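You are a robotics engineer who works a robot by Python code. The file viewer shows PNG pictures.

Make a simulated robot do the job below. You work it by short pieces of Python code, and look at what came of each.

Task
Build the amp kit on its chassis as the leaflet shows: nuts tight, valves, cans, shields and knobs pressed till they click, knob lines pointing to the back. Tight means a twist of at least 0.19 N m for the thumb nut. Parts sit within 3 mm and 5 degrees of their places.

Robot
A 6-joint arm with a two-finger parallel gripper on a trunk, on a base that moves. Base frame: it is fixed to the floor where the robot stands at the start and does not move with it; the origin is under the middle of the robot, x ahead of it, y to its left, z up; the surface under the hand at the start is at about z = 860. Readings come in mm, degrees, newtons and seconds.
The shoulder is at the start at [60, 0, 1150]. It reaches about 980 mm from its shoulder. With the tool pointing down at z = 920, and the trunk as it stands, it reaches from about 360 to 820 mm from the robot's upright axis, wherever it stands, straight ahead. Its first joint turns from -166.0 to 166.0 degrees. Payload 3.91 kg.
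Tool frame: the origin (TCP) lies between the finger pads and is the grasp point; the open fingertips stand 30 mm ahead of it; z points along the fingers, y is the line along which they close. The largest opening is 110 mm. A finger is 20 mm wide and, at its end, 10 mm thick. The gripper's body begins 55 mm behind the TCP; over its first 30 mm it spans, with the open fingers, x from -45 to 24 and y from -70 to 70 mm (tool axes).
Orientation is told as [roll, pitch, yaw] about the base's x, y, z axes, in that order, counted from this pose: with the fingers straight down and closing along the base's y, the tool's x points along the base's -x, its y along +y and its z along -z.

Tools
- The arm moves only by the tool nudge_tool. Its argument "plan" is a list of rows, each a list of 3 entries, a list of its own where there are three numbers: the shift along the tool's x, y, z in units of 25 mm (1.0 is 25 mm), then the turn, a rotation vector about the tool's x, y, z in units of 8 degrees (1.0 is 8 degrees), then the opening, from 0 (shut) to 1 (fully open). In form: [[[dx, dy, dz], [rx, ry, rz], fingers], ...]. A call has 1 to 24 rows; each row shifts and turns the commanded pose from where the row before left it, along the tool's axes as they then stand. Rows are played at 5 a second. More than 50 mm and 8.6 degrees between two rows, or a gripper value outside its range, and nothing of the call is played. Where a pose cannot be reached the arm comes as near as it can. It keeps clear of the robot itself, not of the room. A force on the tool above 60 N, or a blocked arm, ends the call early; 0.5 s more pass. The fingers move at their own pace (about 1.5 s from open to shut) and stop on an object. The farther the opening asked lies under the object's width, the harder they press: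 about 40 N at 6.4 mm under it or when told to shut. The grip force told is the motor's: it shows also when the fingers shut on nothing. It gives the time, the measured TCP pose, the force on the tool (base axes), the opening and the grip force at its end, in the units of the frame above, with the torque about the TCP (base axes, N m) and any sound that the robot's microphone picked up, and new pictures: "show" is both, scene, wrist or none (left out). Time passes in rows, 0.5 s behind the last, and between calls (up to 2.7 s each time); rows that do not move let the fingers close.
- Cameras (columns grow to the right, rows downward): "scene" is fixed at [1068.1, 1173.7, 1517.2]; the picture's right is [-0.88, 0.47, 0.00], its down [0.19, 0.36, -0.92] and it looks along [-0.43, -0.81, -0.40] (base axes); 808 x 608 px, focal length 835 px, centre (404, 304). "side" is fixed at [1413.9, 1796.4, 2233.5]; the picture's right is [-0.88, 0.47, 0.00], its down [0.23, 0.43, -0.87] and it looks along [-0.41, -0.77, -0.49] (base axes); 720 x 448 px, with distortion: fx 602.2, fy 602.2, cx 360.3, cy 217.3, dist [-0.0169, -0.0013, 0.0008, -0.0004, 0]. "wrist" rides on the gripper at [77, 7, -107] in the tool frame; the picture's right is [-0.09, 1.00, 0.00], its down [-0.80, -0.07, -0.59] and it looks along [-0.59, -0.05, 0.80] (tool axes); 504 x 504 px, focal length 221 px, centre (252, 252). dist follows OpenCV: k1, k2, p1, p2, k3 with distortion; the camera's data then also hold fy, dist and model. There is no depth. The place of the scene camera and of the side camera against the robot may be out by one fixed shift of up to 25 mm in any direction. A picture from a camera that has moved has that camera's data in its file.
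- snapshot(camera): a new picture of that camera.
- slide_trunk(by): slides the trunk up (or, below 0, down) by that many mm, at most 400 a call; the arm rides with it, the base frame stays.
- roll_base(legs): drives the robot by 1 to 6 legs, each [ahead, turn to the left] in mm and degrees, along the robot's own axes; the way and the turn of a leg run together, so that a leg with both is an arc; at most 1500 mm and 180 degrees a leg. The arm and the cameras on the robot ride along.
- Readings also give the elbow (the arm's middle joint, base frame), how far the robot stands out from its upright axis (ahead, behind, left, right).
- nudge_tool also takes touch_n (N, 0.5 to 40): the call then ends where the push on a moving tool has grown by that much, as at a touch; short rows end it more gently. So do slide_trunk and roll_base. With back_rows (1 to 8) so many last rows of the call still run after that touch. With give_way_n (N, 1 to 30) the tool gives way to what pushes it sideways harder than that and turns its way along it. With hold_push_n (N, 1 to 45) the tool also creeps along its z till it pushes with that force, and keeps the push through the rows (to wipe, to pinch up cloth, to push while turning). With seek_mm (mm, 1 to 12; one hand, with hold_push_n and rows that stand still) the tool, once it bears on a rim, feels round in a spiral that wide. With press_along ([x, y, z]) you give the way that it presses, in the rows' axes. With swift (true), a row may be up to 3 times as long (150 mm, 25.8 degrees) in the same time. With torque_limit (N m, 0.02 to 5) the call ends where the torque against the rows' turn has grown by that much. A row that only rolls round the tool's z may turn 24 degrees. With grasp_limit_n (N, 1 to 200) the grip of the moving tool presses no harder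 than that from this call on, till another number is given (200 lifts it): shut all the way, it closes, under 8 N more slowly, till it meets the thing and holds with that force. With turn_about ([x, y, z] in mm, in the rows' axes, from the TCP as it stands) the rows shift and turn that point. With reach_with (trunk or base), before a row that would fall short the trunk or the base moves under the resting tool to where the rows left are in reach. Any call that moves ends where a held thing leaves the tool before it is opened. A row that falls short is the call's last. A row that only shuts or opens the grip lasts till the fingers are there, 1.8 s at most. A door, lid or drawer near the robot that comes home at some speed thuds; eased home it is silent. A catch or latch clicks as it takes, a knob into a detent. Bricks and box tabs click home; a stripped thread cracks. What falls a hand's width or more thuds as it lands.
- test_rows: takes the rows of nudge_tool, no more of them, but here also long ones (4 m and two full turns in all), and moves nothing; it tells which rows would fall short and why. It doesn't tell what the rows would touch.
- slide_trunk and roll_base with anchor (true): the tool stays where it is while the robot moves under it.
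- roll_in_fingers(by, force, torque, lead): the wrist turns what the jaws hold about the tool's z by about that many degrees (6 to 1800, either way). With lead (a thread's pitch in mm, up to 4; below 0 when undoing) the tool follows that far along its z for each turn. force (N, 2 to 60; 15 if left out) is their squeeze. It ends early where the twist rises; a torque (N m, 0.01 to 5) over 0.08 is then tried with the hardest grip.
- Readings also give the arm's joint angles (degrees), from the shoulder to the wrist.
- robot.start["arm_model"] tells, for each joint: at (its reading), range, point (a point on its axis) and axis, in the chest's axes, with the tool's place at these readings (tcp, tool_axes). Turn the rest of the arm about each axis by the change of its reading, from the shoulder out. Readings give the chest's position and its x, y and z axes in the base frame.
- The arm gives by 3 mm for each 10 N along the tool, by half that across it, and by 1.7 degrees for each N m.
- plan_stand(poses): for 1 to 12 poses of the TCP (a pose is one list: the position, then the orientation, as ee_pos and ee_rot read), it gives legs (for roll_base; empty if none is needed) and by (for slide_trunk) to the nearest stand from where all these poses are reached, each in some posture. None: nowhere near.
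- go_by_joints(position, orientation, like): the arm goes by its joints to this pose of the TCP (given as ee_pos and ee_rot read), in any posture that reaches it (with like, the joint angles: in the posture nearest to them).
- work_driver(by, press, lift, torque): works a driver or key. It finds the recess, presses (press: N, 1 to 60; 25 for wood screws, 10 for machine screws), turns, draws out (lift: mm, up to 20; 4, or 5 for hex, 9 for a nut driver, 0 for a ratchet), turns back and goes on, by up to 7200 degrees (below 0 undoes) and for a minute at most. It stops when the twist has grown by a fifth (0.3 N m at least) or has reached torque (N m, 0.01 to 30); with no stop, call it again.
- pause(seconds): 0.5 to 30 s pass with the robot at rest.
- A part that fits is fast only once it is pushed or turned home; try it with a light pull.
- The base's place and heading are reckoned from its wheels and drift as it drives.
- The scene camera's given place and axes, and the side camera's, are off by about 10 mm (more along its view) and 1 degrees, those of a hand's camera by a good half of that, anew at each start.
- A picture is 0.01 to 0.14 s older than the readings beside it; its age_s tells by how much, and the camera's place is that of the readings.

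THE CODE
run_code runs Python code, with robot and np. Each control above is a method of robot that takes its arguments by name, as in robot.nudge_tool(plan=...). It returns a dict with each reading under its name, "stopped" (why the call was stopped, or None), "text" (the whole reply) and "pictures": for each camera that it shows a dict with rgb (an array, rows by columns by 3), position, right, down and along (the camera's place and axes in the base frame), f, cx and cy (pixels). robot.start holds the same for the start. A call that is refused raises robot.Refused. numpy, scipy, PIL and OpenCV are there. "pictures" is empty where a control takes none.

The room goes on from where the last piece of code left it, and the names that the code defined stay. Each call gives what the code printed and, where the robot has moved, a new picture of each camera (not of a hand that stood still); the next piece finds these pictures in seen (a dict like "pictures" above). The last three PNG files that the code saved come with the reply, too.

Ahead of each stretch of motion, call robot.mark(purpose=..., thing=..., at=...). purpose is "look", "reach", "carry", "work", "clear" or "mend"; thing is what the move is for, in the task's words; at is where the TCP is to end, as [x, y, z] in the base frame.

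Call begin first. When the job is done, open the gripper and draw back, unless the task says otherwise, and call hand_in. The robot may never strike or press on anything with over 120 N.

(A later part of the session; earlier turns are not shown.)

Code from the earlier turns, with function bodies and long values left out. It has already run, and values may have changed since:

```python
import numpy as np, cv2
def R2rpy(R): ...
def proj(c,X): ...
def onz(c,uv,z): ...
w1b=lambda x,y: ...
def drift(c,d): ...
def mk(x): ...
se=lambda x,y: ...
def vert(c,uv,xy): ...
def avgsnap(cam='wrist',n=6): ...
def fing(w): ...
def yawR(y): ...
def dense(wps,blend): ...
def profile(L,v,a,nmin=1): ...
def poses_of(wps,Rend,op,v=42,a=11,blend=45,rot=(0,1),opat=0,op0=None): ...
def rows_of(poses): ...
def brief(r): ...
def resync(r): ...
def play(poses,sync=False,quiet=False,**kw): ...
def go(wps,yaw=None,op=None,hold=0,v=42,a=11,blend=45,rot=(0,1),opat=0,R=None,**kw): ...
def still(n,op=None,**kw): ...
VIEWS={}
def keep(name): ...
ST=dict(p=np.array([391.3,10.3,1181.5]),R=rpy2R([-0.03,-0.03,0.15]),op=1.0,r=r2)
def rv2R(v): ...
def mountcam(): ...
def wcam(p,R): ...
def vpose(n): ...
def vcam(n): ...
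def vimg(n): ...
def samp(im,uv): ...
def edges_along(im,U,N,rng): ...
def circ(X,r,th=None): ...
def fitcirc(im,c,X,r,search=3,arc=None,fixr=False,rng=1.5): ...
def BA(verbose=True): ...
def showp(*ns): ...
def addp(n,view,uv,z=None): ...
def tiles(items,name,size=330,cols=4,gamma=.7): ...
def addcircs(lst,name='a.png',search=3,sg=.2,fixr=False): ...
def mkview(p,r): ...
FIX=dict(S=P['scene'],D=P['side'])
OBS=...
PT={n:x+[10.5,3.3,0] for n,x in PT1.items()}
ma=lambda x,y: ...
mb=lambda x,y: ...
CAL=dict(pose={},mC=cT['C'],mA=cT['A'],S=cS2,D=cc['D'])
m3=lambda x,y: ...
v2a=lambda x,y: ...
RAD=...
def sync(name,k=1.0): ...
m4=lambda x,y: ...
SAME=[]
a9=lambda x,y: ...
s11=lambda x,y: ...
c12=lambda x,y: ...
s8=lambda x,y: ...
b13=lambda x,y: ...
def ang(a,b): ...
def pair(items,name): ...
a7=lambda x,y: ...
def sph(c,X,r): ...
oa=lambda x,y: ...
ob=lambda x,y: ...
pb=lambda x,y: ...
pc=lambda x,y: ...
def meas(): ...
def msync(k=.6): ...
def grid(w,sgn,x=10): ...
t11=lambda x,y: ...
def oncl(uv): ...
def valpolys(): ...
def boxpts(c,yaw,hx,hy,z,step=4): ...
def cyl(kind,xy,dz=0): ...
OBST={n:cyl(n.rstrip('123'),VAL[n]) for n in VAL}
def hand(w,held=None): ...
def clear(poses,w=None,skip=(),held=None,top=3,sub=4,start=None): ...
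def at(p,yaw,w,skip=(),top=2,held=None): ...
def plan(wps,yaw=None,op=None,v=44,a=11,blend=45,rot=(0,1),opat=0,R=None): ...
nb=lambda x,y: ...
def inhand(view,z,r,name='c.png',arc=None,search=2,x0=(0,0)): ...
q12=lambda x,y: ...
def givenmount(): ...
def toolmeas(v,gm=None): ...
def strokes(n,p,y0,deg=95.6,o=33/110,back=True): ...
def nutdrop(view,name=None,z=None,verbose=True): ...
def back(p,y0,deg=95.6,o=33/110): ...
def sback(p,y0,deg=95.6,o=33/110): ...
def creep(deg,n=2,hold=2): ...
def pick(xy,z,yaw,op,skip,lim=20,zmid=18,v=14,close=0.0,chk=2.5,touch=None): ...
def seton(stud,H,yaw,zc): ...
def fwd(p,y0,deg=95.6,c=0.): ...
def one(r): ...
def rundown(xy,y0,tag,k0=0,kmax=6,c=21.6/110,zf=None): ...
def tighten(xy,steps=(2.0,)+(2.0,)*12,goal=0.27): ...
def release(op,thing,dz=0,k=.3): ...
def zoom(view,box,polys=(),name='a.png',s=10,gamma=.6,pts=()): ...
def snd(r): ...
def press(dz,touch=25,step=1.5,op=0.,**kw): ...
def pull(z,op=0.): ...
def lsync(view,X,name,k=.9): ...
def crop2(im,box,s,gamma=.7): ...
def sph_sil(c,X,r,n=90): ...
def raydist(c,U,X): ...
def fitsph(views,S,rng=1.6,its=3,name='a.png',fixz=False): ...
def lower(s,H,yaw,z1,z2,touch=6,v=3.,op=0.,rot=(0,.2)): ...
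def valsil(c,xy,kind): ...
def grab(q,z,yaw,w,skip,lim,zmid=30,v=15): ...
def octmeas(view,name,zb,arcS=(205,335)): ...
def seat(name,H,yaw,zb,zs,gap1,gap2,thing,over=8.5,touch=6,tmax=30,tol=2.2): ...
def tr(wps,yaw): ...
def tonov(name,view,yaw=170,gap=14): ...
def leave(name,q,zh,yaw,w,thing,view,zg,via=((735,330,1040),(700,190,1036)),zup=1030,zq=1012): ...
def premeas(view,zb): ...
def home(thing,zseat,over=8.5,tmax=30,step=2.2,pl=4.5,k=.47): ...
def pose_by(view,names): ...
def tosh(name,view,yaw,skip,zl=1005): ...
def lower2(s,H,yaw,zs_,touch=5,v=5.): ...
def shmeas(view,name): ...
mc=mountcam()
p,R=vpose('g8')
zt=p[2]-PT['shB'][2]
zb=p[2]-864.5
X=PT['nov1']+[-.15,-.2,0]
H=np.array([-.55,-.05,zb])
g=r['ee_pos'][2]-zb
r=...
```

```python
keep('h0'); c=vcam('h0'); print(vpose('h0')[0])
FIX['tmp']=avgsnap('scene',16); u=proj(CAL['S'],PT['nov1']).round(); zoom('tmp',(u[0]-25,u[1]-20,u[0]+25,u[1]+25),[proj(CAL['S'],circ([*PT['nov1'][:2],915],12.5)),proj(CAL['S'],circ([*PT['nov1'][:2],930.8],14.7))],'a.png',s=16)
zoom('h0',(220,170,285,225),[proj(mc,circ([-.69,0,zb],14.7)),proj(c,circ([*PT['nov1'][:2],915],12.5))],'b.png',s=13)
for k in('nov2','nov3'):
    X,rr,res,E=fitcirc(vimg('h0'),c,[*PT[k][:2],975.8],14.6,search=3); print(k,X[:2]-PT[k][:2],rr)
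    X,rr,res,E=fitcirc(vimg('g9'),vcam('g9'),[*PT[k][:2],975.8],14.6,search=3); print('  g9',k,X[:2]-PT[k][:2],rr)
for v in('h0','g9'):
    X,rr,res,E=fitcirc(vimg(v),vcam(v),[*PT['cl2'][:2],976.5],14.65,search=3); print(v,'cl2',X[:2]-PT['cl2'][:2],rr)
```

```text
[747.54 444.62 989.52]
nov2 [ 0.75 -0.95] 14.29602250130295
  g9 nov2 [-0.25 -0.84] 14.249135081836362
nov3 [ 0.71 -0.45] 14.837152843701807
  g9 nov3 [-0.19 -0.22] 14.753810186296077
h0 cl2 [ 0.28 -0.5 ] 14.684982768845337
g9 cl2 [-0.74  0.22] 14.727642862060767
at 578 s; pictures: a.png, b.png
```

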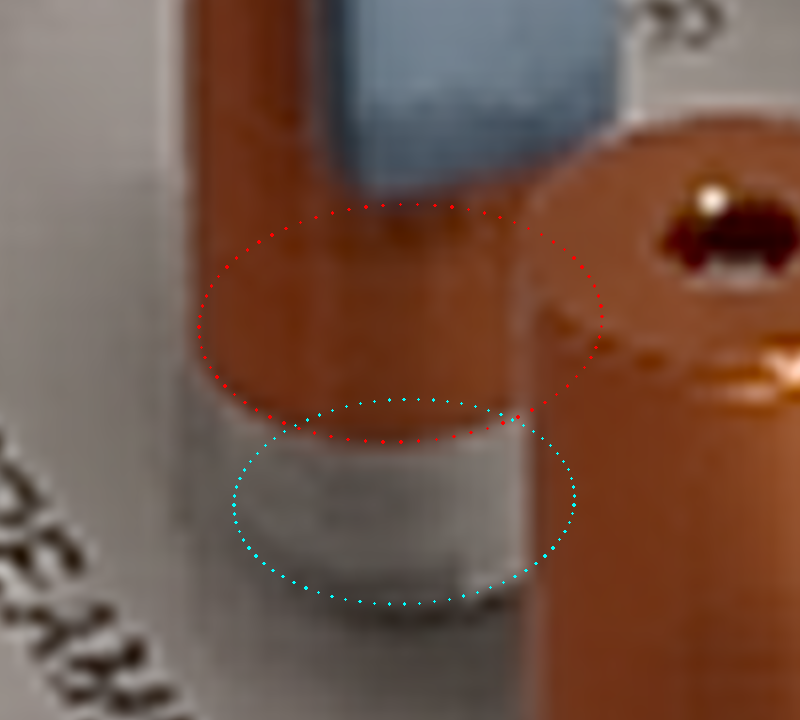

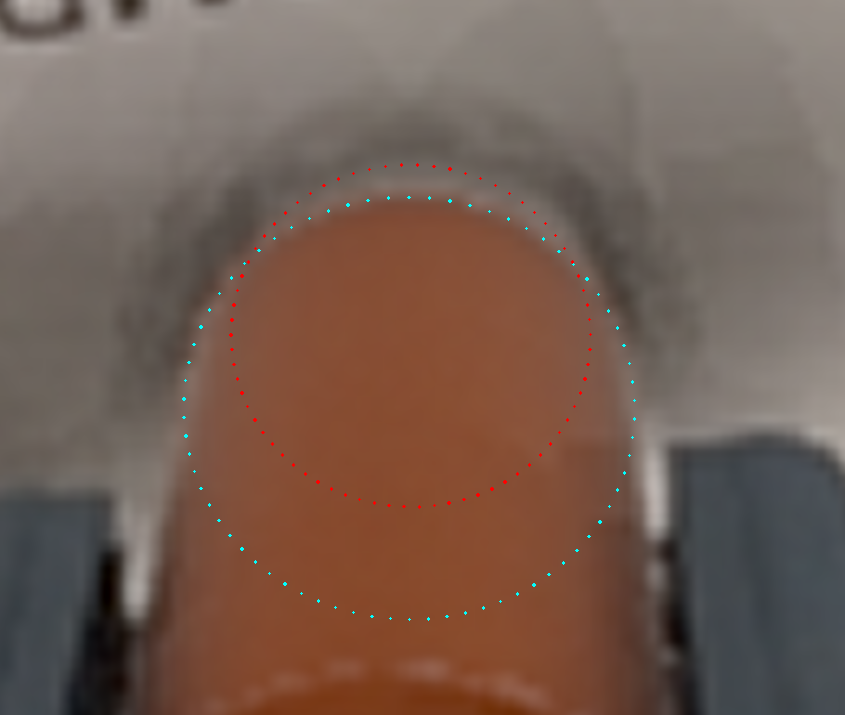

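```python
for v in('g9','h0'):
    p,R=vpose(v); C=fitcirc(vimg(v),mc,[-.6,0,zb],14.7,search=1.5,arc=[(-60,60)],fixr=True)[0]; print(v,C,p+R@np.array([-.55,-.05,zb]),R2rpy(R))
# the same for the shield that went on after the nudge
p,R=vpose('g6'); print('g6',p+R@np.array([.7,-.1,59.68]))
im=vimg('h0'); c=vcam('h0')
X,rr,res,E=fitcirc(im,c,[*(PT['nov1'][:2]+[.8,-.5]),915],12.6,search=0,arc=[(-55,40)],fixr=True,rng=1.2); print(X-PT['nov1'],res)
zoom('h0',(230,172,275,200),[proj(c,circ(X,12.6)),E],'b.png',s=20,gamma=.9);
```

```text
g9 [-0.69  0.04 59.64] [745.74 445.01 978.07] [ -0.16  -0.02 171.65]
h0 [-0.62 -0.25 59.64] [747.08 444.95 929.88] [ -0.21   0.05 172.21]
g6 [749.37 506.16 929.55]
[ -0.55  -1.58 -15.71] 0.20767002524855094
at 578 s; pictures: b.png
```

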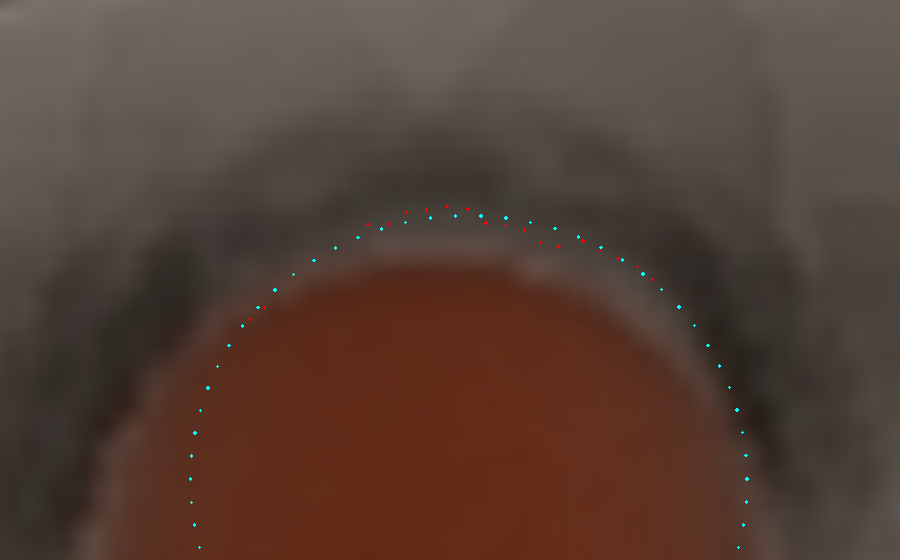

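```python
robot.mark(purpose='work',thing='valve shield',at=[746.5,445.1,float(914+zb)])
ps=[(ST['p'].copy(),ST['R'].copy(),0.)]*3
r=play(ps,hold_push_n=12,seek_mm=2); print(r['text'].split('\n')[-3:],snd(r),'bottom',r['ee_pos'][2]-zb)
```

```text
t 582.8 pos [745.5, 444.1, 973.2] rot [-0.3, 0.6, 172.4] F [-2.8, 2.5, 0.2] T [-0.04, -0.01, 0.05] w 28.6 ff 22.4 stop stopped in row 3: it sank and bears again, or is held from two sides; the commanded pose is now the measured one
   > mean force: [0.39, 0.45, 6.19]
   > joints allow a turn about the tool's z of: [320.0, -20.0]
   > the tool went since the first touch: [-0.7, -0.3, -16.1]
   > heard: snap
   > stopped in row 3: it sank and bears again, or is held from two sides; the commanded pose is now the measured one
   cmd [746.54 445.1  989.3 ] meas-cmd [ -1.04  -1.   -16.1 ] drot [-0.3  0.6  0.4] J [-19.0, 60.3, 0.0, 57.0, 0.0, 61.9, -153.2] chest z 1149.5
['chest axes: [[1.0, 0.0022, 0.0001], [-0.0022, 1.0, -0.0001], [-0.0001, 0.0001, 1.0]]', 'heard: snap', 'stopped in row 3: it sank and bears again, or is held from two sides; the commanded pose is now the measured one'] ['mean force: [0.39, 0.45, 6.19]', 'the tool went since the first touch: [-0.7, -0.3, -16.1]', 'heard: snap', 'stopped in row 3: it sank and bears again, or is held from two sides; the commanded pose is now the measured one'] bottom 913.5572528492878
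at 583 s; pictures: scene, wrist, side
```

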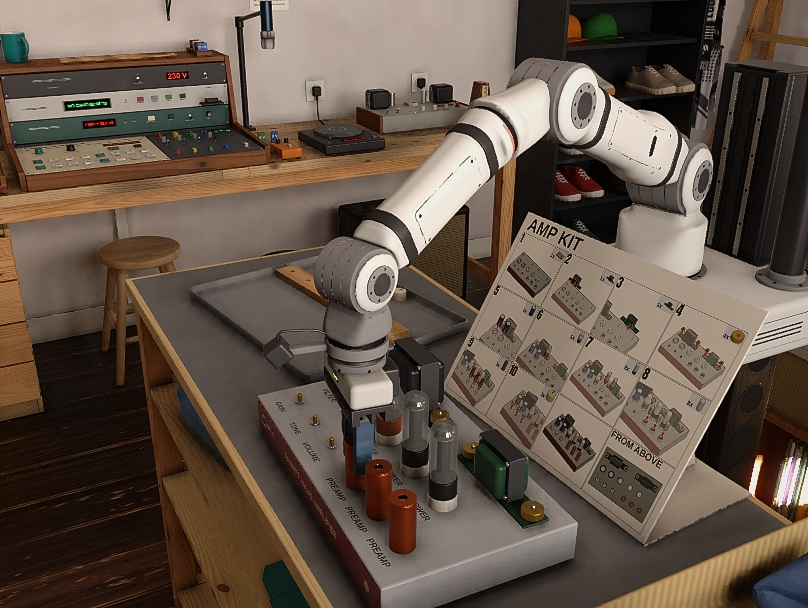

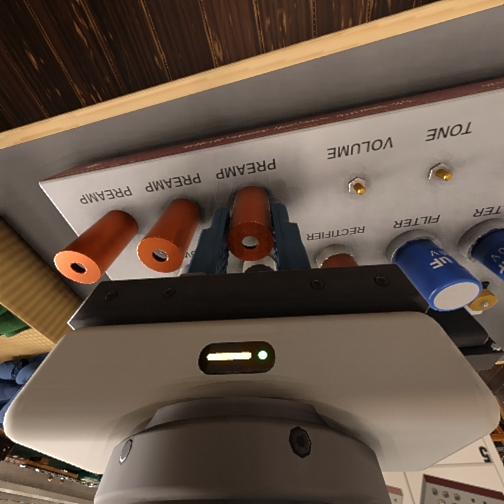

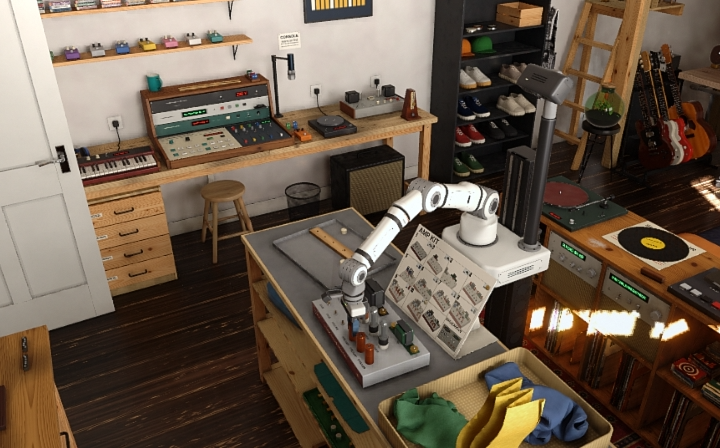

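```python
print(ST['p'],R2rpy(ST['R']))
r=pull(ST['p'][2]+2.2)
def lineaz(im,c,X,tile=None):
    g=np.arange(-13,13.01,.2); xx,yy=np.meshgrid(g,g); P=np.stack([X[0]+xx,X[1]+yy,np.full_like(xx,X[2])],-1)
    a=samp(im,proj(c,P)).mean(-1); rr=np.hypot(xx,yy); m=rr<11.3; bg=np.median(a[m]); d=np.clip(1-a/bg-.12,0,None)*m
    from scipy.ndimage import label
    L,n=label(d>0); k=np.argmax([d[L==i].sum() for i in range(1,n+1)])+1; d=d*(L==k)
    mx,my=(d*xx).sum()/d.sum(),(d*yy).sum()/d.sum(); az1=np.degrees(np.arctan2(my,mx))
    # direction of the stripe itself
    u=np.array([mx,my])/np.hypot(mx,my); s=xx*u[0]+yy*u[1]; t=-xx*u[1]+yy*u[0]; w=d*((s>2.5)&(s<9.5))
    ms,mt=(w*s).sum()/w.sum(),(w*t).sum()/w.sum(); sl=(w*(s-ms)*(t-mt)).sum()/(w*(s-ms)**2).sum()
    return az1%360,(az1+np.degrees(np.arctan(sl)))%360,a
AZ={}
for k in('kn1','kn2','kn3'):
    out=[]
    for v in OBS[k]:
        if v in('S','D') or v.startswith('v') or (k=='kn3' and v=='f7') or v=='g3': continue
        c=vcam(v); X=onz(c,OBS[k][v][:2],PT[k][2]); a1,a2,_=lineaz(vimg(v),c,X); out.append((v,round(a1,1),round(a2,1),round(np.linalg.norm(X-c['C']))))
    print(k,out); AZ[k]=np.median([(o[1]+o[2])/2 for o in out])
print(AZ); showp('sh1t','sh2t','sh3t')
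e=(PT['st4t']-PT['st1t'])[:2]; print('chassis',np.degrees(np.arctan2(e[1],e[0])),[np.degrees(np.arctan2(*(PT[b]-PT[a])[1::-1])) for a,b in(('oct1','oct3'),('nov1','nov3'),('cl1','oct3'))])
```

```text
[745.5 444.1 973.2] [ -0.3   0.6 172.4]
  pull t 583.5 pos [745.6, 444.1, 973.2] cmd z 975.4 F [-0.7, 0.2, -3.5] w 28.6  ['mean force: [-1.16, 0.41, -3.18]']
kn1 [('s0', np.float64(199.1), np.float64(196.0), 202), ('c3', np.float64(193.0), np.float64(195.6), 204), ('f0', np.float64(198.3), np.float64(195.4), 246), ('f4', np.float64(195.2), np.float64(194.2), 245), ('f7', np.float64(192.5), np.float64(195.7), 256), ('g7', np.float64(192.6), np.float64(197.5), 245)]
kn2 [('p0', np.float64(189.9), np.float64(190.7), 220), ('q0', np.float64(188.5), np.float64(188.9), 233), ('d0', np.float64(186.4), np.float64(190.5), 284), ('q1', np.float64(189.3), np.float64(190.3), 177), ('q2', np.float64(188.9), np.float64(190.1), 160), ('e0', np.float64(190.5), np.float64(190.3), 261), ('e3', np.float64(187.4), np.float64(189.7), 273), ('g7', np.float64(191.2), np.float64(190.0), 199)]
kn3 [('m0', np.float64(154.9), np.float64(157.1), 234), ('m1', np.float64(154.4), np.float64(156.0), 150), ('n0', np.float64(151.0), np.float64(155.5), 198), ('n1', np.float64(148.7), np.float64(155.6), 164), ('c0', np.float64(153.2), np.float64(156.2), 236), ('c3', np.float64(148.8), np.float64(154.4), 257), ('f0', np.float64(153.5), np.float64(156.6), 204), ('f4', np.float64(152.4), np.float64(156.4), 218), ('g0', np.float64(158.3), np.float64(155.4), 205), ('g1', np.float64(158.7), np.float64(155.6), 167)]
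{'kn1': np.float64(194.875), 'kn2': np.float64(189.65), 'kn3': np.float64(154.875)}
sh1t [738.11 240.72 926.98] sd [0.29 0.77 0.57] ['S', 'D']
sh2t [740.32 300.21 926.97] sd [0.27 0.31 0.55] ['S', 'D', 'n2']
sh3t [742.52 360.01 926.97] sd [0.29 0.65 0.57] ['S', 'D']
chassis 87.88673259327406 [np.float64(87.86640210270592), np.float64(87.94906468291259), np.float64(87.85605945469212)]
at 584 s; pictures: scene, wrist, side
```

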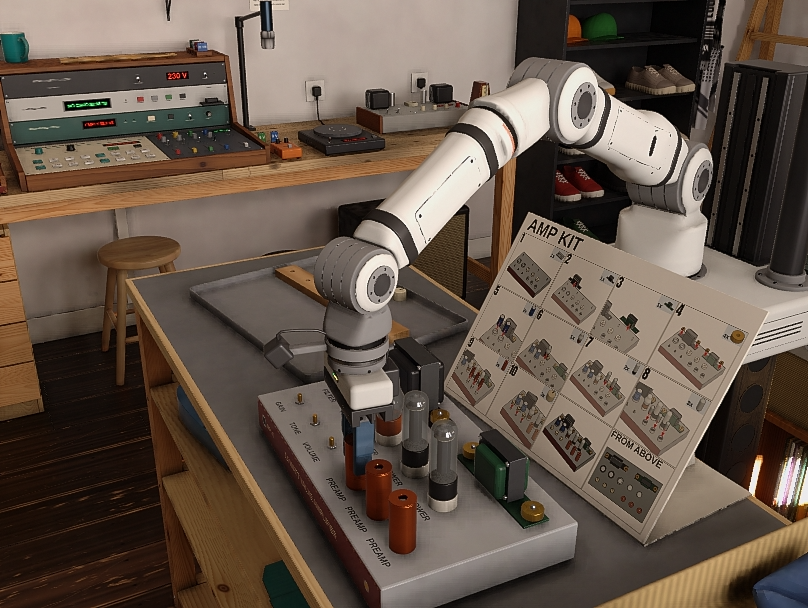

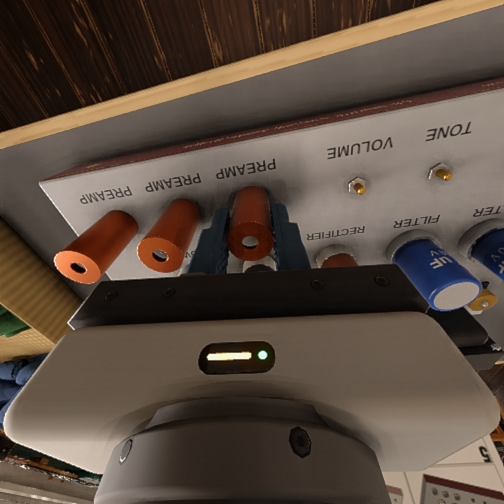

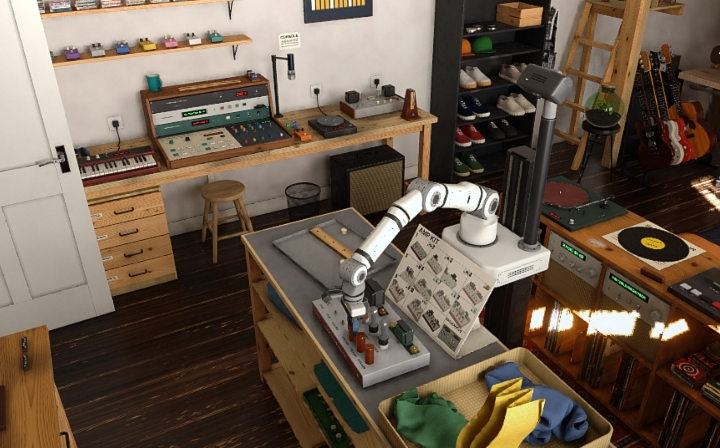

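```python
SH={'sh1t':np.array([738.15,239.9]),'sh2t':np.array([740.35,299.9]),'sh3t':np.array([742.55,359.85])}
it=[]
for k in SH:
    n=0
    for v in['c2','c5','d3','d5','e5','f6','f9','g5','g9','h0','n22','pr7']:
        if v not in VIEWS: continue
        c=vcam(v); u=proj(c,np.array([*SH[k],929.5]))
        if 15<u[0]<489 and 15<u[1]<255 and not(190<u[0]<310 and u[1]>190) and n<6:
            n+=1; it.append((vimg(v),proj(c,np.vstack([circ([*SH[k],929.5],2.2),circ([*SH[k],917.5],3),circ([*SH[k],915],6)])),None,v+' '+k))
tiles(it,'a.png',size=260,cols=6)
```

```text
at 584 s; pictures: a.png
```

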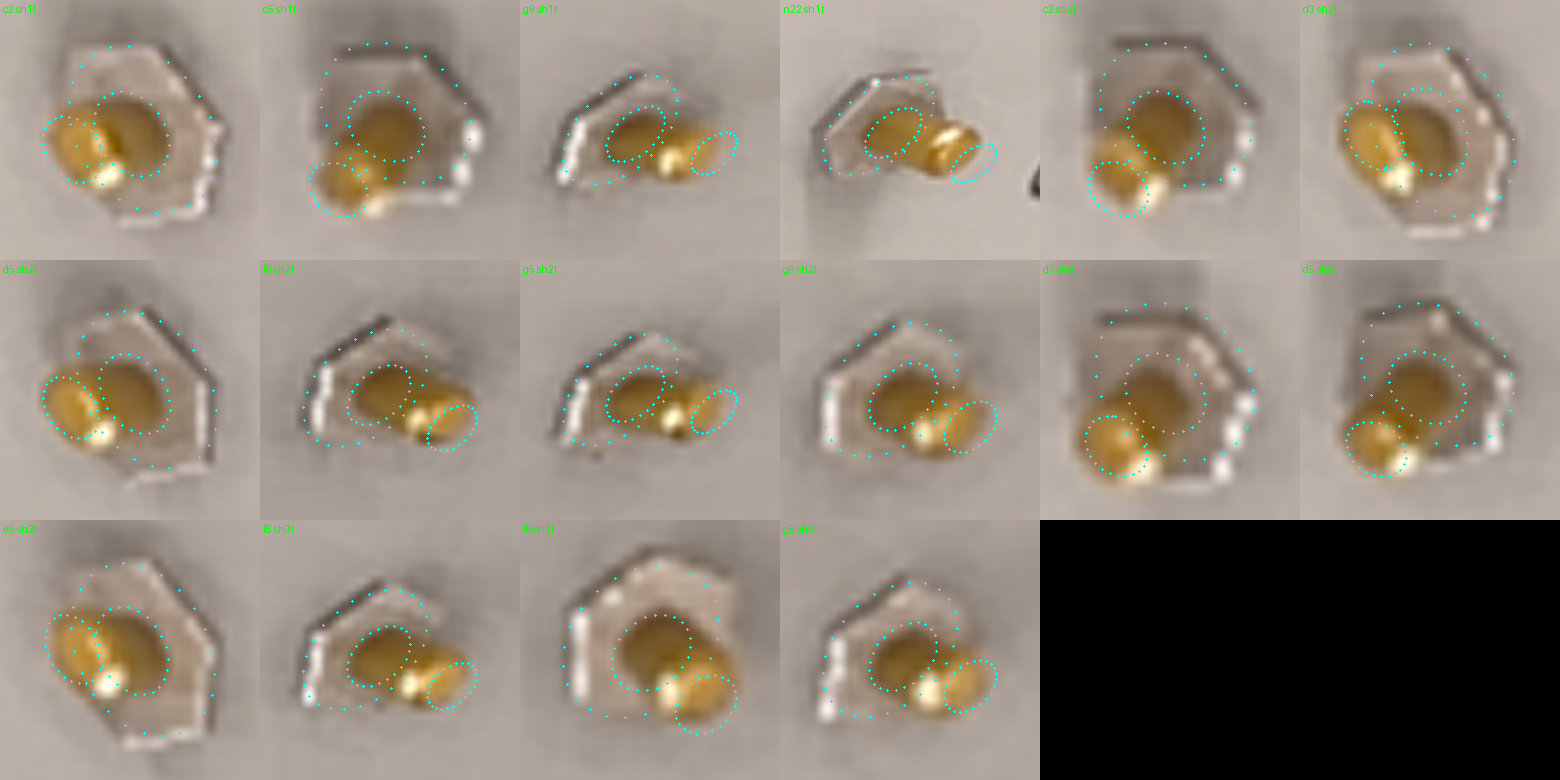

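```python
def brass(view,k,z=923.):
    c=vcam(view); im=vimg(view); u=proj(c,np.array([*SH[k],z])); h=16
    x0,y0=int(u[0])-h,int(u[1])-h; a=im[max(y0,0):y0+2*h,max(x0,0):x0+2*h].astype(float)
    if a.shape[:2]!=(2*h,2*h): return None
    sat=(a[...,0]+a[...,1]*.6-1.6*a[...,2])/(a.sum(2)+30); bg=np.median(sat); top=np.percentile(sat,97); m=np.clip((sat-bg)/(top-bg)*2.2-.5,0,1)
    from scipy.ndimage import label,binary_fill_holes,binary_dilation
    L,n=label(m>.3); j=np.argmax([m[L==i].sum() for i in range(1,n+1)])+1; M=L==j
    import cv2
    pts=np.argwhere(M&(m>.6))[:,::-1].astype(np.int32); hull=np.zeros(M.shape,np.uint8); cv2.fillConvexPoly(hull,cv2.convexHull(pts),1)
    m=np.maximum(m*binary_dilation(M),hull); yy,xx=np.mgrid[:2*h,:2*h]
    return np.array([x0+(m*xx).sum()/m.sum()+.5,y0+(m*yy).sum()/m.sum()+.5]),m.sum()
for k in SH:
    n=k[:3]+'m'; PT[n]=np.array([*SH[k],923.]); OBS[n]={}
    for v in['c2','c5','d3','d5','e5','f6','f9','g5','g9','h0','n22','pr7']:
        c=vcam(v); u=proj(c,PT[n])
        if 17<u[0]<487 and 17<u[1]<245 and not(180<u[0]<310 and u[1]>190):
            b=brass(v,k)
            if b is not None: OBS[n][v]=(*b[0],.35); print(k,v,(b[0]-u).round(2),round(b[1]))
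for n,k in(('capA','cl1'),('capB','cl2')):
    PT[n]=np.array([*PT[k][:2],976.5]); RAD[n]=14.65
RAD['topB']=14.6; PT['topB']=np.array([*PT['nov2'][:2],975.8])
addcircs([('d3','capB'),('d5','capB'),('f9','capB'),('g9','capB'),('h0','capB'),('g5','capB'),('g9','capA'),('c5','cl1',[(215,325)]),('d3','oct1',[(205,335)]),('e5','oct2',[(205,335)]),('f9','nov1',[(-75,55)])],'a.png',search=2)
SAME.append(('capB','cl2')); BA(False); showp('sh1m','sh2m','sh3m','capB','cl2','nov1','nov3')
```

```text
sh1t c2 [ 0.52 -0.13] 119
sh1t c5 [0.99 0.03] 70
sh1t g9 [-1.25  0.53] 96
sh1t n22 [-1.8  -1.33] 211
sh2t c2 [ 0.32 -0.89] 74
sh2t d3 [-0.71  1.34] 117
sh2t d5 [-0.35  0.44] 133
sh2t f9 [ 0.3  -0.98] 109
sh2t g5 [-1.01  0.41] 103
sh2t g9 [-0.88  0.32] 74
sh2t h0 [-0.01 -1.5 ] 118
sh2t pr7 [-0.33 -1.13] 176
sh3t d3 [-0.6   0.72] 72
sh3t d5 [-0.21  0.08] 79
sh3t e5 [0.47 0.17] 111
sh3t f6 [-0.57 -0.34] 111
sh3t f9 [ 0.34 -0.91] 82
sh3t g5 [-0.47  0.3 ] 78
sh3t g9 [-0.52  0.23] 59
sh3t h0 [ 0.01 -1.36] 82
d3 capB [669.41 308.3  976.5 ] d [0.31 0.46] r 14.71 res 0.00
d5 capB [669.03 307.83 976.5 ] d [-0.07 -0.01] r 14.66 res 0.01
f9 capB [668.89 307.24 976.5 ] d [-0.21 -0.6 ] r 14.76 res 0.13
g9 capB [668.38 308.07 976.5 ] d [-0.73  0.23] r 14.72 res 0.13
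h0 capB [669.4  307.33 976.5 ] d [ 0.29 -0.51] r 14.68 res 0.10
g5 capB [668.01 307.71 976.5 ] d [-1.1  -0.13] r 14.73 res 0.11
g9 capA [665.93 243.23 976.5 ] d [-0.61  0.39] r 14.67 res 0.12
c5 cl1 [666.04 243.55 926.37] d [-0.5  0.7] r 18.00 res 0.10
d3 oct1 [671.98 378.81 929.4 ] d [0.35 0.65] r 17.00 res 0.10
e5 oct2 [674.18 453.04 929.41] d [-0.25  0.27] r 17.00 res 0.13
f9 nov1 [746.25 444.65 930.71] d [ 0.25 -0.58] r 10.90 res 0.10
sh1m [738.22 240.02 921.99] sd [0.27 0.23 0.62] ['c2', 'c5', 'g9', 'n22']
sh2m [740.71 300.1  922.31] sd [0.18 0.19 0.55] ['c2', 'd3', 'd5', 'f9', 'g5', 'g9', 'h0', 'pr7']
sh3m [742.84 359.98 922.47] sd [0.19 0.18 0.56] ['d3', 'd5', 'e5', 'f6', 'f9', 'g5', 'g9', 'h0']
capB [669.01 307.9  976.65] sd [0.13 0.14 0.52] ['d3', 'd5', 'f9', 'g9', 'h0', 'g5']
cl2 [669.02 307.91 926.42] sd [0.12 0.14 0.49] ['S', 'D', 'n2', 'o2', 'o3', 'n3', 'n4', 'n7', 'n6', 'n10']
nov1 [745.99 445.23 930.73] sd [0.18 0.18 0.49] ['S', 'D', 'v1', 'p2', 'f2', 'f6', 'f9']
nov3 [750.27 565.24 930.78] sd [0.21 0.22 0.5 ] ['S', 'D', 'v1', 'm3', 'q3', 's2', 'f2']
at 584 s; pictures: a.png
```

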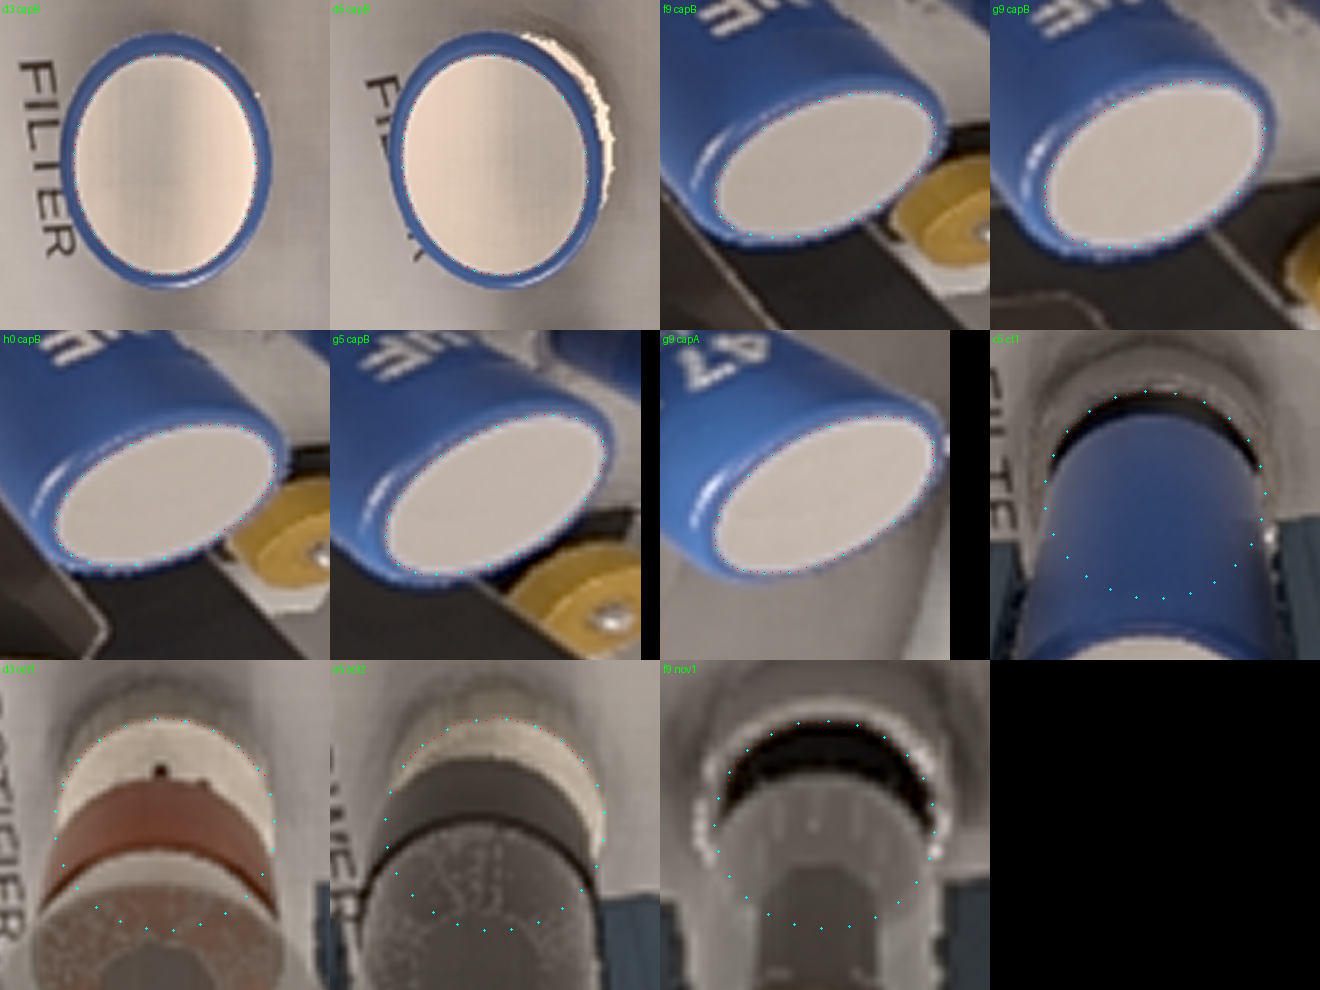

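```python
AZ={'kn1':195.7,'kn2':190.1,'kn3':155.9}; BACK=177.9
SH={'sh1t':np.array([738.4,240.05]),'sh2t':np.array([740.65,300.05]),'sh3t':np.array([742.85,360.0])}
del OBST['preA']; OBST['shieldA']=cyl('sh',PT['nov1'],50)
c=vcam('c3'); a2=onz(c,(313,40),883)[:2]; b2=onz(c,(318,200),883)[:2]; u2=(b2-a2)/np.linalg.norm(b2-a2); print(a2,b2,np.degrees(np.arctan2(u2[1],u2[0])))
n2_=np.array([-u2[1],u2[0]]); print([ (k,(a2-PT[k][:2])@n2_) for k in('kn1','kn2')])
OBST['rim2']=np.array([[*(a2+u2*t),3.5,885] for t in np.arange(-160,160,2.)])
zoom('c3',(270,20,340,220),[proj(c,np.c_[OBST['rim2'][:,:2],np.full(160,883)])],'a.png',s=4)
for k,s,ys in(('kn3','sh3t',(120,130,140)),('kn2','sh2t',(80,100,110)),('kn1','sh1t',(10,25,35))):
    OBST[k]=cyl('kn',PT[k])
    for y in ys:
        y2=y+BACK-AZ[k]; print(k,y,at([*PT[k][:2],898.5],y,36,skip=(k,)),'|',round(y2),at([*SH[s],951],y2,36,skip=(s,'chassis')))
```

```text
[ 384.69 -156.99] [368.55 -44.27] 98.14803664440684
[('kn1', np.float64(18.532186588744683)), ('kn2', np.float64(34.34898265938376))]
kn3 120 [('rack', 0.0, 'tip'), ('kn1', 120.0, 'body')] | 142 [('rectA', 8.2, 'box'), ('sh2t', 29.4, 'tip')]
kn3 130 [('rack', 1.0, 'tip'), ('kn1', 117.7, 'body')] | 152 [('rectA', 11.9, 'box'), ('sh2t', 27.5, 'tip')]
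kn3 140 [('rack', 1.8, 'tip'), ('kn1', 116.5, 'body')] | 162 [('rectA', 13.8, 'box'), ('sh2t', 27.3, 'tip')]
kn2 80 [('rim2', 1.2, 'tip'), ('rack', 45.0, 'finger')] | 68 [('canB', 19.7, 'finger'), ('cl2', 21.3, 'tip')]
kn2 100 [('rim2', 2.6, 'tip'), ('rack', 46.6, 'finger')] | 88 [('canB', 21.3, 'finger'), ('cl2', 22.6, 'tip')]
kn2 110 [('rim2', 1.4, 'tip'), ('rack', 45.3, 'finger')] | 98 [('canB', 19.9, 'finger'), ('cl2', 21.3, 'tip')]
kn1 10 [('rim2', 4.1, 'tip'), ('rack', 79.1, 'tip')] | -8 [('sh2t', 28.5, 'tip'), ('cl1', 41.3, 'tip')]
kn1 25 [('rim2', -2.7, 'tip'), ('rack', 71.6, 'finger')] | 7 [('sh2t', 28.0, 'tip'), ('canB', 35.8, 'body')]
kn1 35 [('rim2', -3.5, 'tip'), ('rack', 67.0, 'finger')] | 17 [('sh2t', 27.0, 'tip'), ('canB', 32.3, 'body')]
at 584 s; pictures: a.png
```

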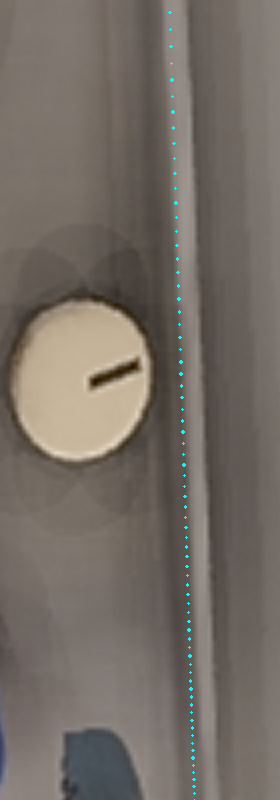

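```python
a2=onz(c,(312.0,25),883)[:2]; b2=onz(c,(320.0,215),883)[:2]; u2=(b2-a2)/np.linalg.norm(b2-a2); n2_=np.array([-u2[1],u2[0]]); print(np.degrees(np.arctan2(u2[1],u2[0])),[(k,(a2-PT[k][:2])@n2_) for k in('kn1','kn2')])
OBST['rim2']=np.array([[*(a2+u2*t+n2_*2),2,885] for t in np.arange(-160,160,1.5)])
r=release(41/110,'valve shield',dz=-1.2,k=.3)
r=leave('nov1',PT['kn2'][:2],925,100,35,'knob','k0',898.5,via=((738,330,1036),(690,180,1030)),zup=1036,zq=975)
```

```text
98.90998113978503 [('kn1', np.float64(18.82805534260377)), ('kn2', np.float64(32.66991448467388))]
  t 584.4 pos [747.2, 445.0, 973.3] yaw [-0.2, 0.6, 172.4] F [0.2, -0.3, -0.2] Tz 0.0 w 40.9 ff 0.1  []
   cmd [745.5 444.1 974.2] [ -0.3   0.6 172.4]
   meas [747.08 444.81 973.55] [ -0.16   0.68 172.43] err [ 1.58  0.71 -0.65]
23 [((3.6, 'tip', [746.0, 443.0, 1006.0]), 'shieldA'), ((10.3, 'finger', [746.0, 444.0, 976.0]), 'shieldB'), ((11.2, 'tip', [434.0, -259.0, 925.0]), 'rim2'), ((12.8, 'tip', [434.0, -259.0, 925.0]), 'kn2'), ((12.9, 'box', [746.0, 444.0, 976.0]), 'pwA')]
every row is in reach
t 589.5 pos [433.5, -258.1, 925.3] rot [-0.1, 0.1, 100.2] F [0.8, 0.4, -0.1] T [0.0, 0.03, 0.02] w 34.7 ff 0.1 stop None
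   > joints allow a turn about the tool's z of: [320.0, -20.0]
   cmd [ 434.03 -259.29  925.  ] meas-cmd [-0.53  1.19  0.3 ] drot [-0.1  0.1  0.2] J [52.4, 48.4, 0.0, 91.2, 0.0, 40.3, -152.5] chest z 1149.9
[ 434.12 -257.67  925.59] {'kn1': array([272., 323.]), 'kn2': array([252., 208.]), 'kn3': array([154., 352.])}
at 590 s; pictures: scene, wrist, side
```

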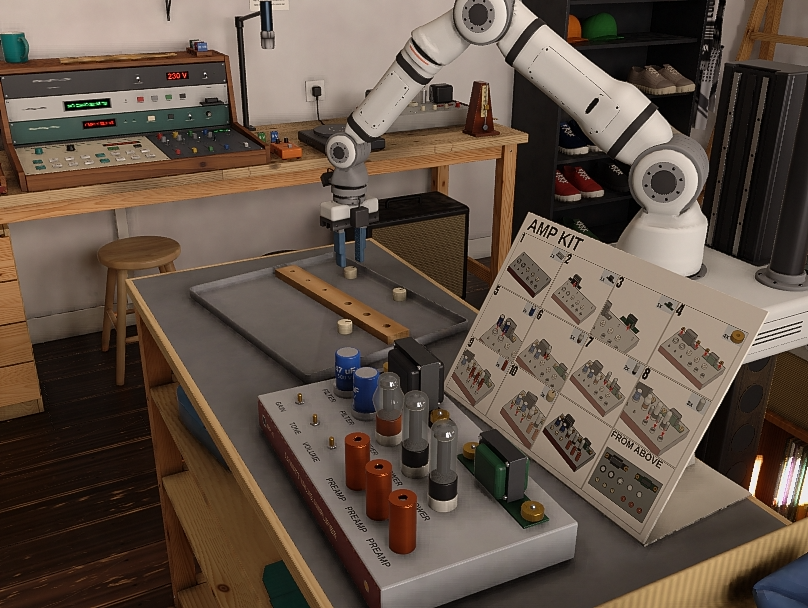

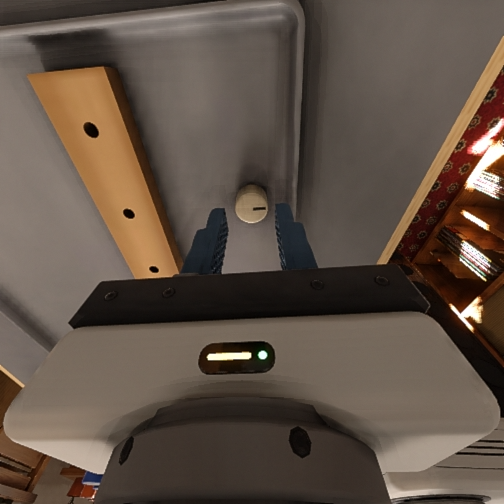

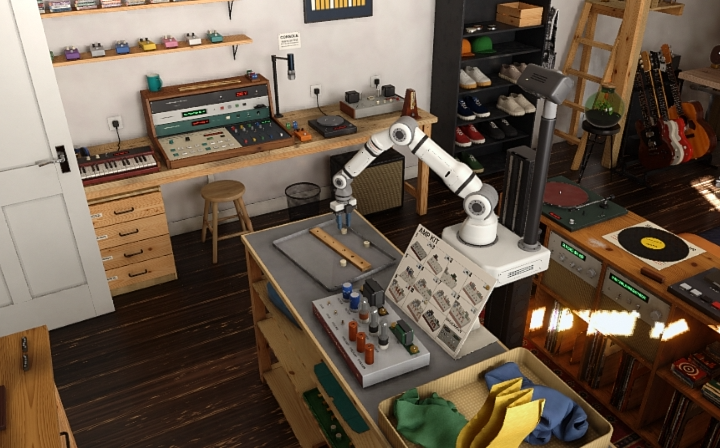

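```python
def kgrab(k,v0,v1,yaw,w,extra=()):
    addcircs([(v0,n) for n in(k,)+tuple(extra)],'b.png',search=3); BA(False); print(vpose(v0)[0]); sync(v0,.8); q=PT[k][:2]
    ps=poses_of([[q[0],q[1],914],[q[0],q[1],898.8]],yawR(yaw),w/110,v=5,a=3,blend=4,rot=(0,.4))
    cl=clear(ps,skip=(k,)); print(cl); assert cl[0][0][0]>2.5
    ps+=[ps[-1],(ps[-1][0],ps[-1][1],0.)]
    r=play(ps,grasp_limit_n=30,touch_n=6); keep(v1); return r
def kmeas(view,zt,name='c.png'):
    mc=mountcam(); im=vimg(view); X,rr,res,E=fitcirc(im,mc,[0,0,zt],12.9,search=2.5)
    a1,a2,a=lineaz(im,mc,X); p,R=vpose(view); d=R@np.array([np.cos(np.radians(a2)),np.sin(np.radians(a2)),0]); az=np.degrees(np.arctan2(d[1],d[0]))%360
    print('   in hand',X,'r %.2f res %.2f'%(rr,res),'line in tool %.1f %.1f -> world %.1f'%(a1,a2,az),'hand yaw',R2rpy(R)[2])
    tiles([(im,proj(mc,circ(X,rr)),E,view)],name,size=500); return X,az
r=kgrab('kn2','k0','k1',100,35); p,R=vpose('k1'); zt=p[2]-PT['kn2'][2]; zb=p[2]-864.6; print(p,zt,zb,'expected',(np.r_[PT['kn2'][:2],p[2]]-p)@R)
H,az=kmeas('k1',zt)
```

```text
k0 kn2 [ 434.1  -258.64  881.82] d [0.07 0.65] r 12.91 res 0.09
[ 434.07 -258.1   925.41]
   at [ 434.06 -258.34  925.33] [ -0.12   0.07 100.13]
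[((5.0, 'tip', [434.0, -259.0, 914.0]), 'rim2'), ((47.1, 'finger', [434.0, -259.0, 899.0]), 'rack'), ((95.7, 'finger', [434.0, -259.0, 899.0]), 'rim')]
t 592.4 pos [434.1, -259.0, 898.0] rot [-0.1, 0.1, 99.7] F [-1.0, 0.3, -0.2] T [0.01, -0.01, 0.01] w 25.2 ff 27.3 stop None
   > mean force: [0.03, -0.27, -0.03]
   > joints allow a turn about the tool's z of: [320.0, -20.0]
   cmd [ 434.05 -259.25  898.8 ] meas-cmd [ 0.05  0.25 -0.8 ] drot [-0.1  0.1 -0.3] J [52.4, 51.3, 0.0, 90.6, 0.0, 38.0, -152.1] chest z 1149.9
[ 434.05 -258.9   897.6 ] 15.727580173278511 32.99547413543655 expected [0.34 0.06 0.  ]
   in hand [ 0.17 -0.06 15.73] r 12.89 res 0.11 line in tool 89.0 75.7 -> world 204.0 hand yaw 99.7082903123624
at 592 s; pictures: scene, wrist, side, b.png, c.png
```

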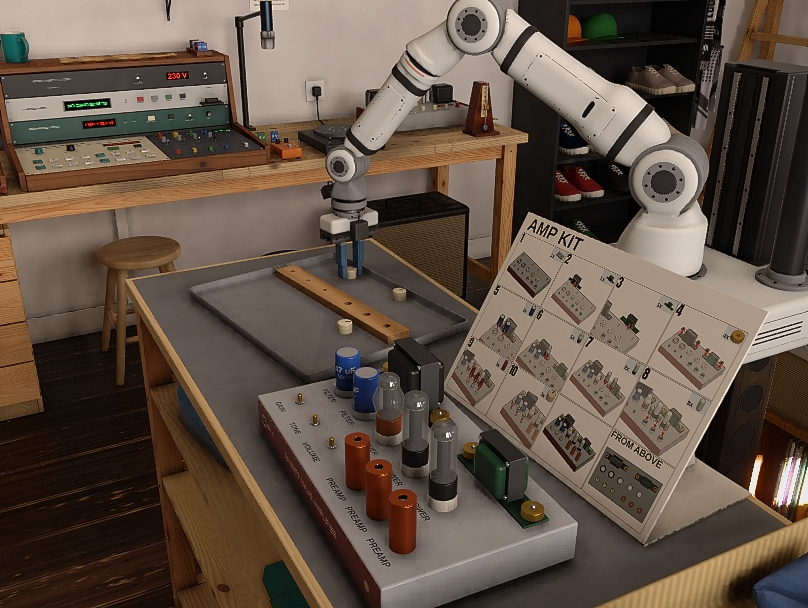

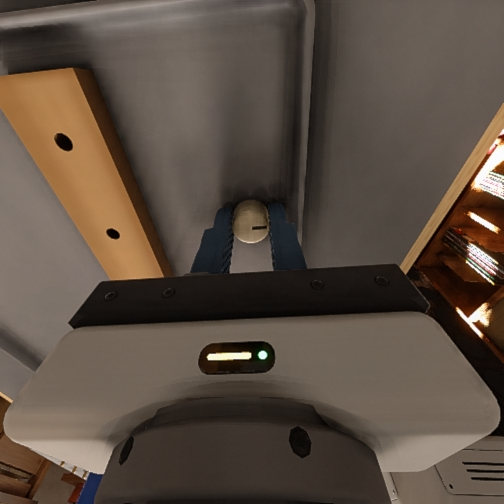

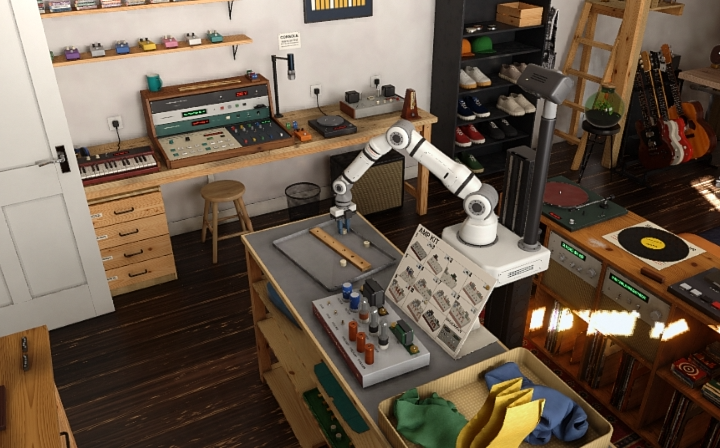

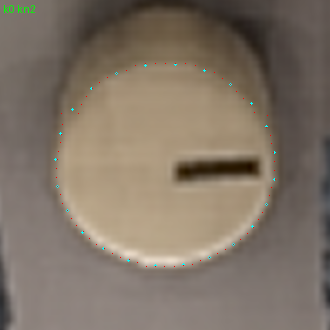

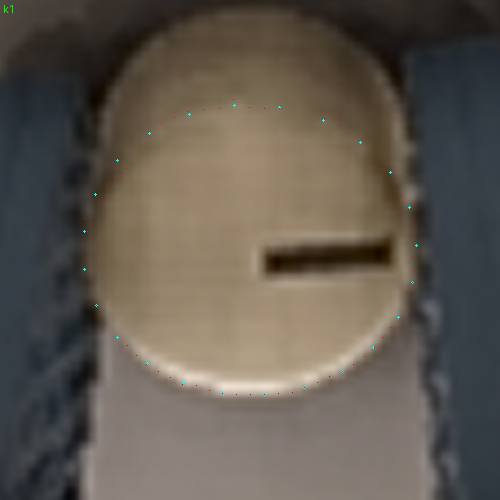

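```python
def lineaz(im,c,X,thr=.4):
    g=np.arange(-13,13.01,.2); xx,yy=np.meshgrid(g,g); P=np.stack([X[0]+xx,X[1]+yy,np.full_like(xx,X[2])],-1)
    a=samp(im,proj(c,P)).mean(-1); rr=np.hypot(xx,yy); m=rr<11.3
    from scipy.ndimage import label,grey_closing
    bg=grey_closing(a,size=(25,25)); d=np.clip(1-a/bg-thr*.5,0,None)*m
    L,n=label(d>0); k=np.argmax([d[L==i].sum() for i in range(1,n+1)])+1; d=d*(L==k)
    mx,my=(d*xx).sum()/d.sum(),(d*yy).sum()/d.sum(); az1=np.degrees(np.arctan2(my,mx))
    u=np.array([mx,my])/np.hypot(mx,my); s=xx*u[0]+yy*u[1]; t=-xx*u[1]+yy*u[0]; w=d*((s>2.5)&(s<9.5))
    ms,mt=(w*s).sum()/w.sum(),(w*t).sum()/w.sum(); sl=(w*(s-ms)*(t-mt)).sum()/(w*(s-ms)**2).sum()
    return az1%360,(az1+np.degrees(np.arctan(sl)))%360,a
H,az=kmeas('k1',zt); assert abs(az-190.3)<2
yk=R2rpy(R)[2]+BACK-(az+AZ['kn2'])/2; print('place yaw',yk)
del OBST['kn2']; sync('k1',.3); ztip=928.3
def toshaft(s,view,yaw,via,zl=950):
    p0=ST['p'].copy(); q=SH[s]
    robot.mark(purpose='carry',thing='knob',at=[float(q[0]),float(q[1]),float(918+zb)])
    ps=plan([[p0[0],p0[1],zl]]+via+[[q[0],q[1],1000],[q[0],q[1],ztip+zb+7]],yaw=yaw,op=0.,v=44,a=11,blend=30,rot=(.15,.8))
    cl=clear(ps,w=26,held=(13,zb),skip=(s,'rim2'),top=4); print(len(ps),cl)
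    t=robot.test_rows(plan=rows_of(ps[:24]))['text']; print(t)
    assert 'every row' in t and cl[0][0][0]>4
    r=play(ps); keep(view); c=vcam(view); print(vpose(view)[0],{k:proj(c,PT[k]).round(0) for k in('capA','capB','sh1m','sh2m','sh3m')}); return r
r=toshaft('sh1t','k2',yk,[[725,140,1000]]); H,az=kmeas('k2',zt)
FIX['tmp']=avgsnap('scene',16); u=proj(CAL['S'],PT['sh1m']).round(); zoom('tmp',(u[0]-25,u[1]-40,u[0]+25,u[1]+15),[],'a.png',s=14);
```

```text
in hand [ 0.17 -0.06 15.73] r 12.89 res 0.11 line in tool 95.2 90.3 -> world 189.4 hand yaw 99.7082903123624
place yaw 87.83344539450067
   at [ 434.05 -259.14  898.44] [-0.04  0.02 99.91]
19 [((26.2, 'finger', [738.0, 238.0, 979.0]), 'canA'), ((30.2, 'tip', [738.0, 240.0, 968.0]), 'cl1'), ((34.7, 'tip', [738.0, 240.0, 968.0]), 'chassis'), ((43.6, 'held', [482.0, -193.0, 958.0]), 'rack')]
every row is in reach
t 596.7 pos [739.2, 239.5, 968.2] rot [0.4, -0.2, 87.8] F [-1.1, 0.8, 0.0] T [0.02, -0.02, -0.01] w 25.2 ff 27.0 stop None
   > joints allow a turn about the tool's z of: [250.0, -80.0]
   cmd [738.4  240.05 968.3 ] meas-cmd [ 0.8  -0.55 -0.1 ] drot [ 0.4  -0.2  -0.03] J [-2.3, 53.9, 0.0, 71.2, 0.2, 55.1, -85.5] chest z 1149.9
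[739.11 239.69 968.84] {'capA': array([374., 240.]), 'capB': array([353., 311.]), 'sh1m': array([252., 208.]), 'sh2m': array([257., 265.]), 'sh3m': array([261., 306.])}
   in hand [-0.63  0.04 15.73] r 12.22 res 0.15 line in tool 87.2 89.6 -> world 178.2 hand yaw 87.80240481849144
at 597 s; pictures: scene, wrist, side, c.png, a.png
```

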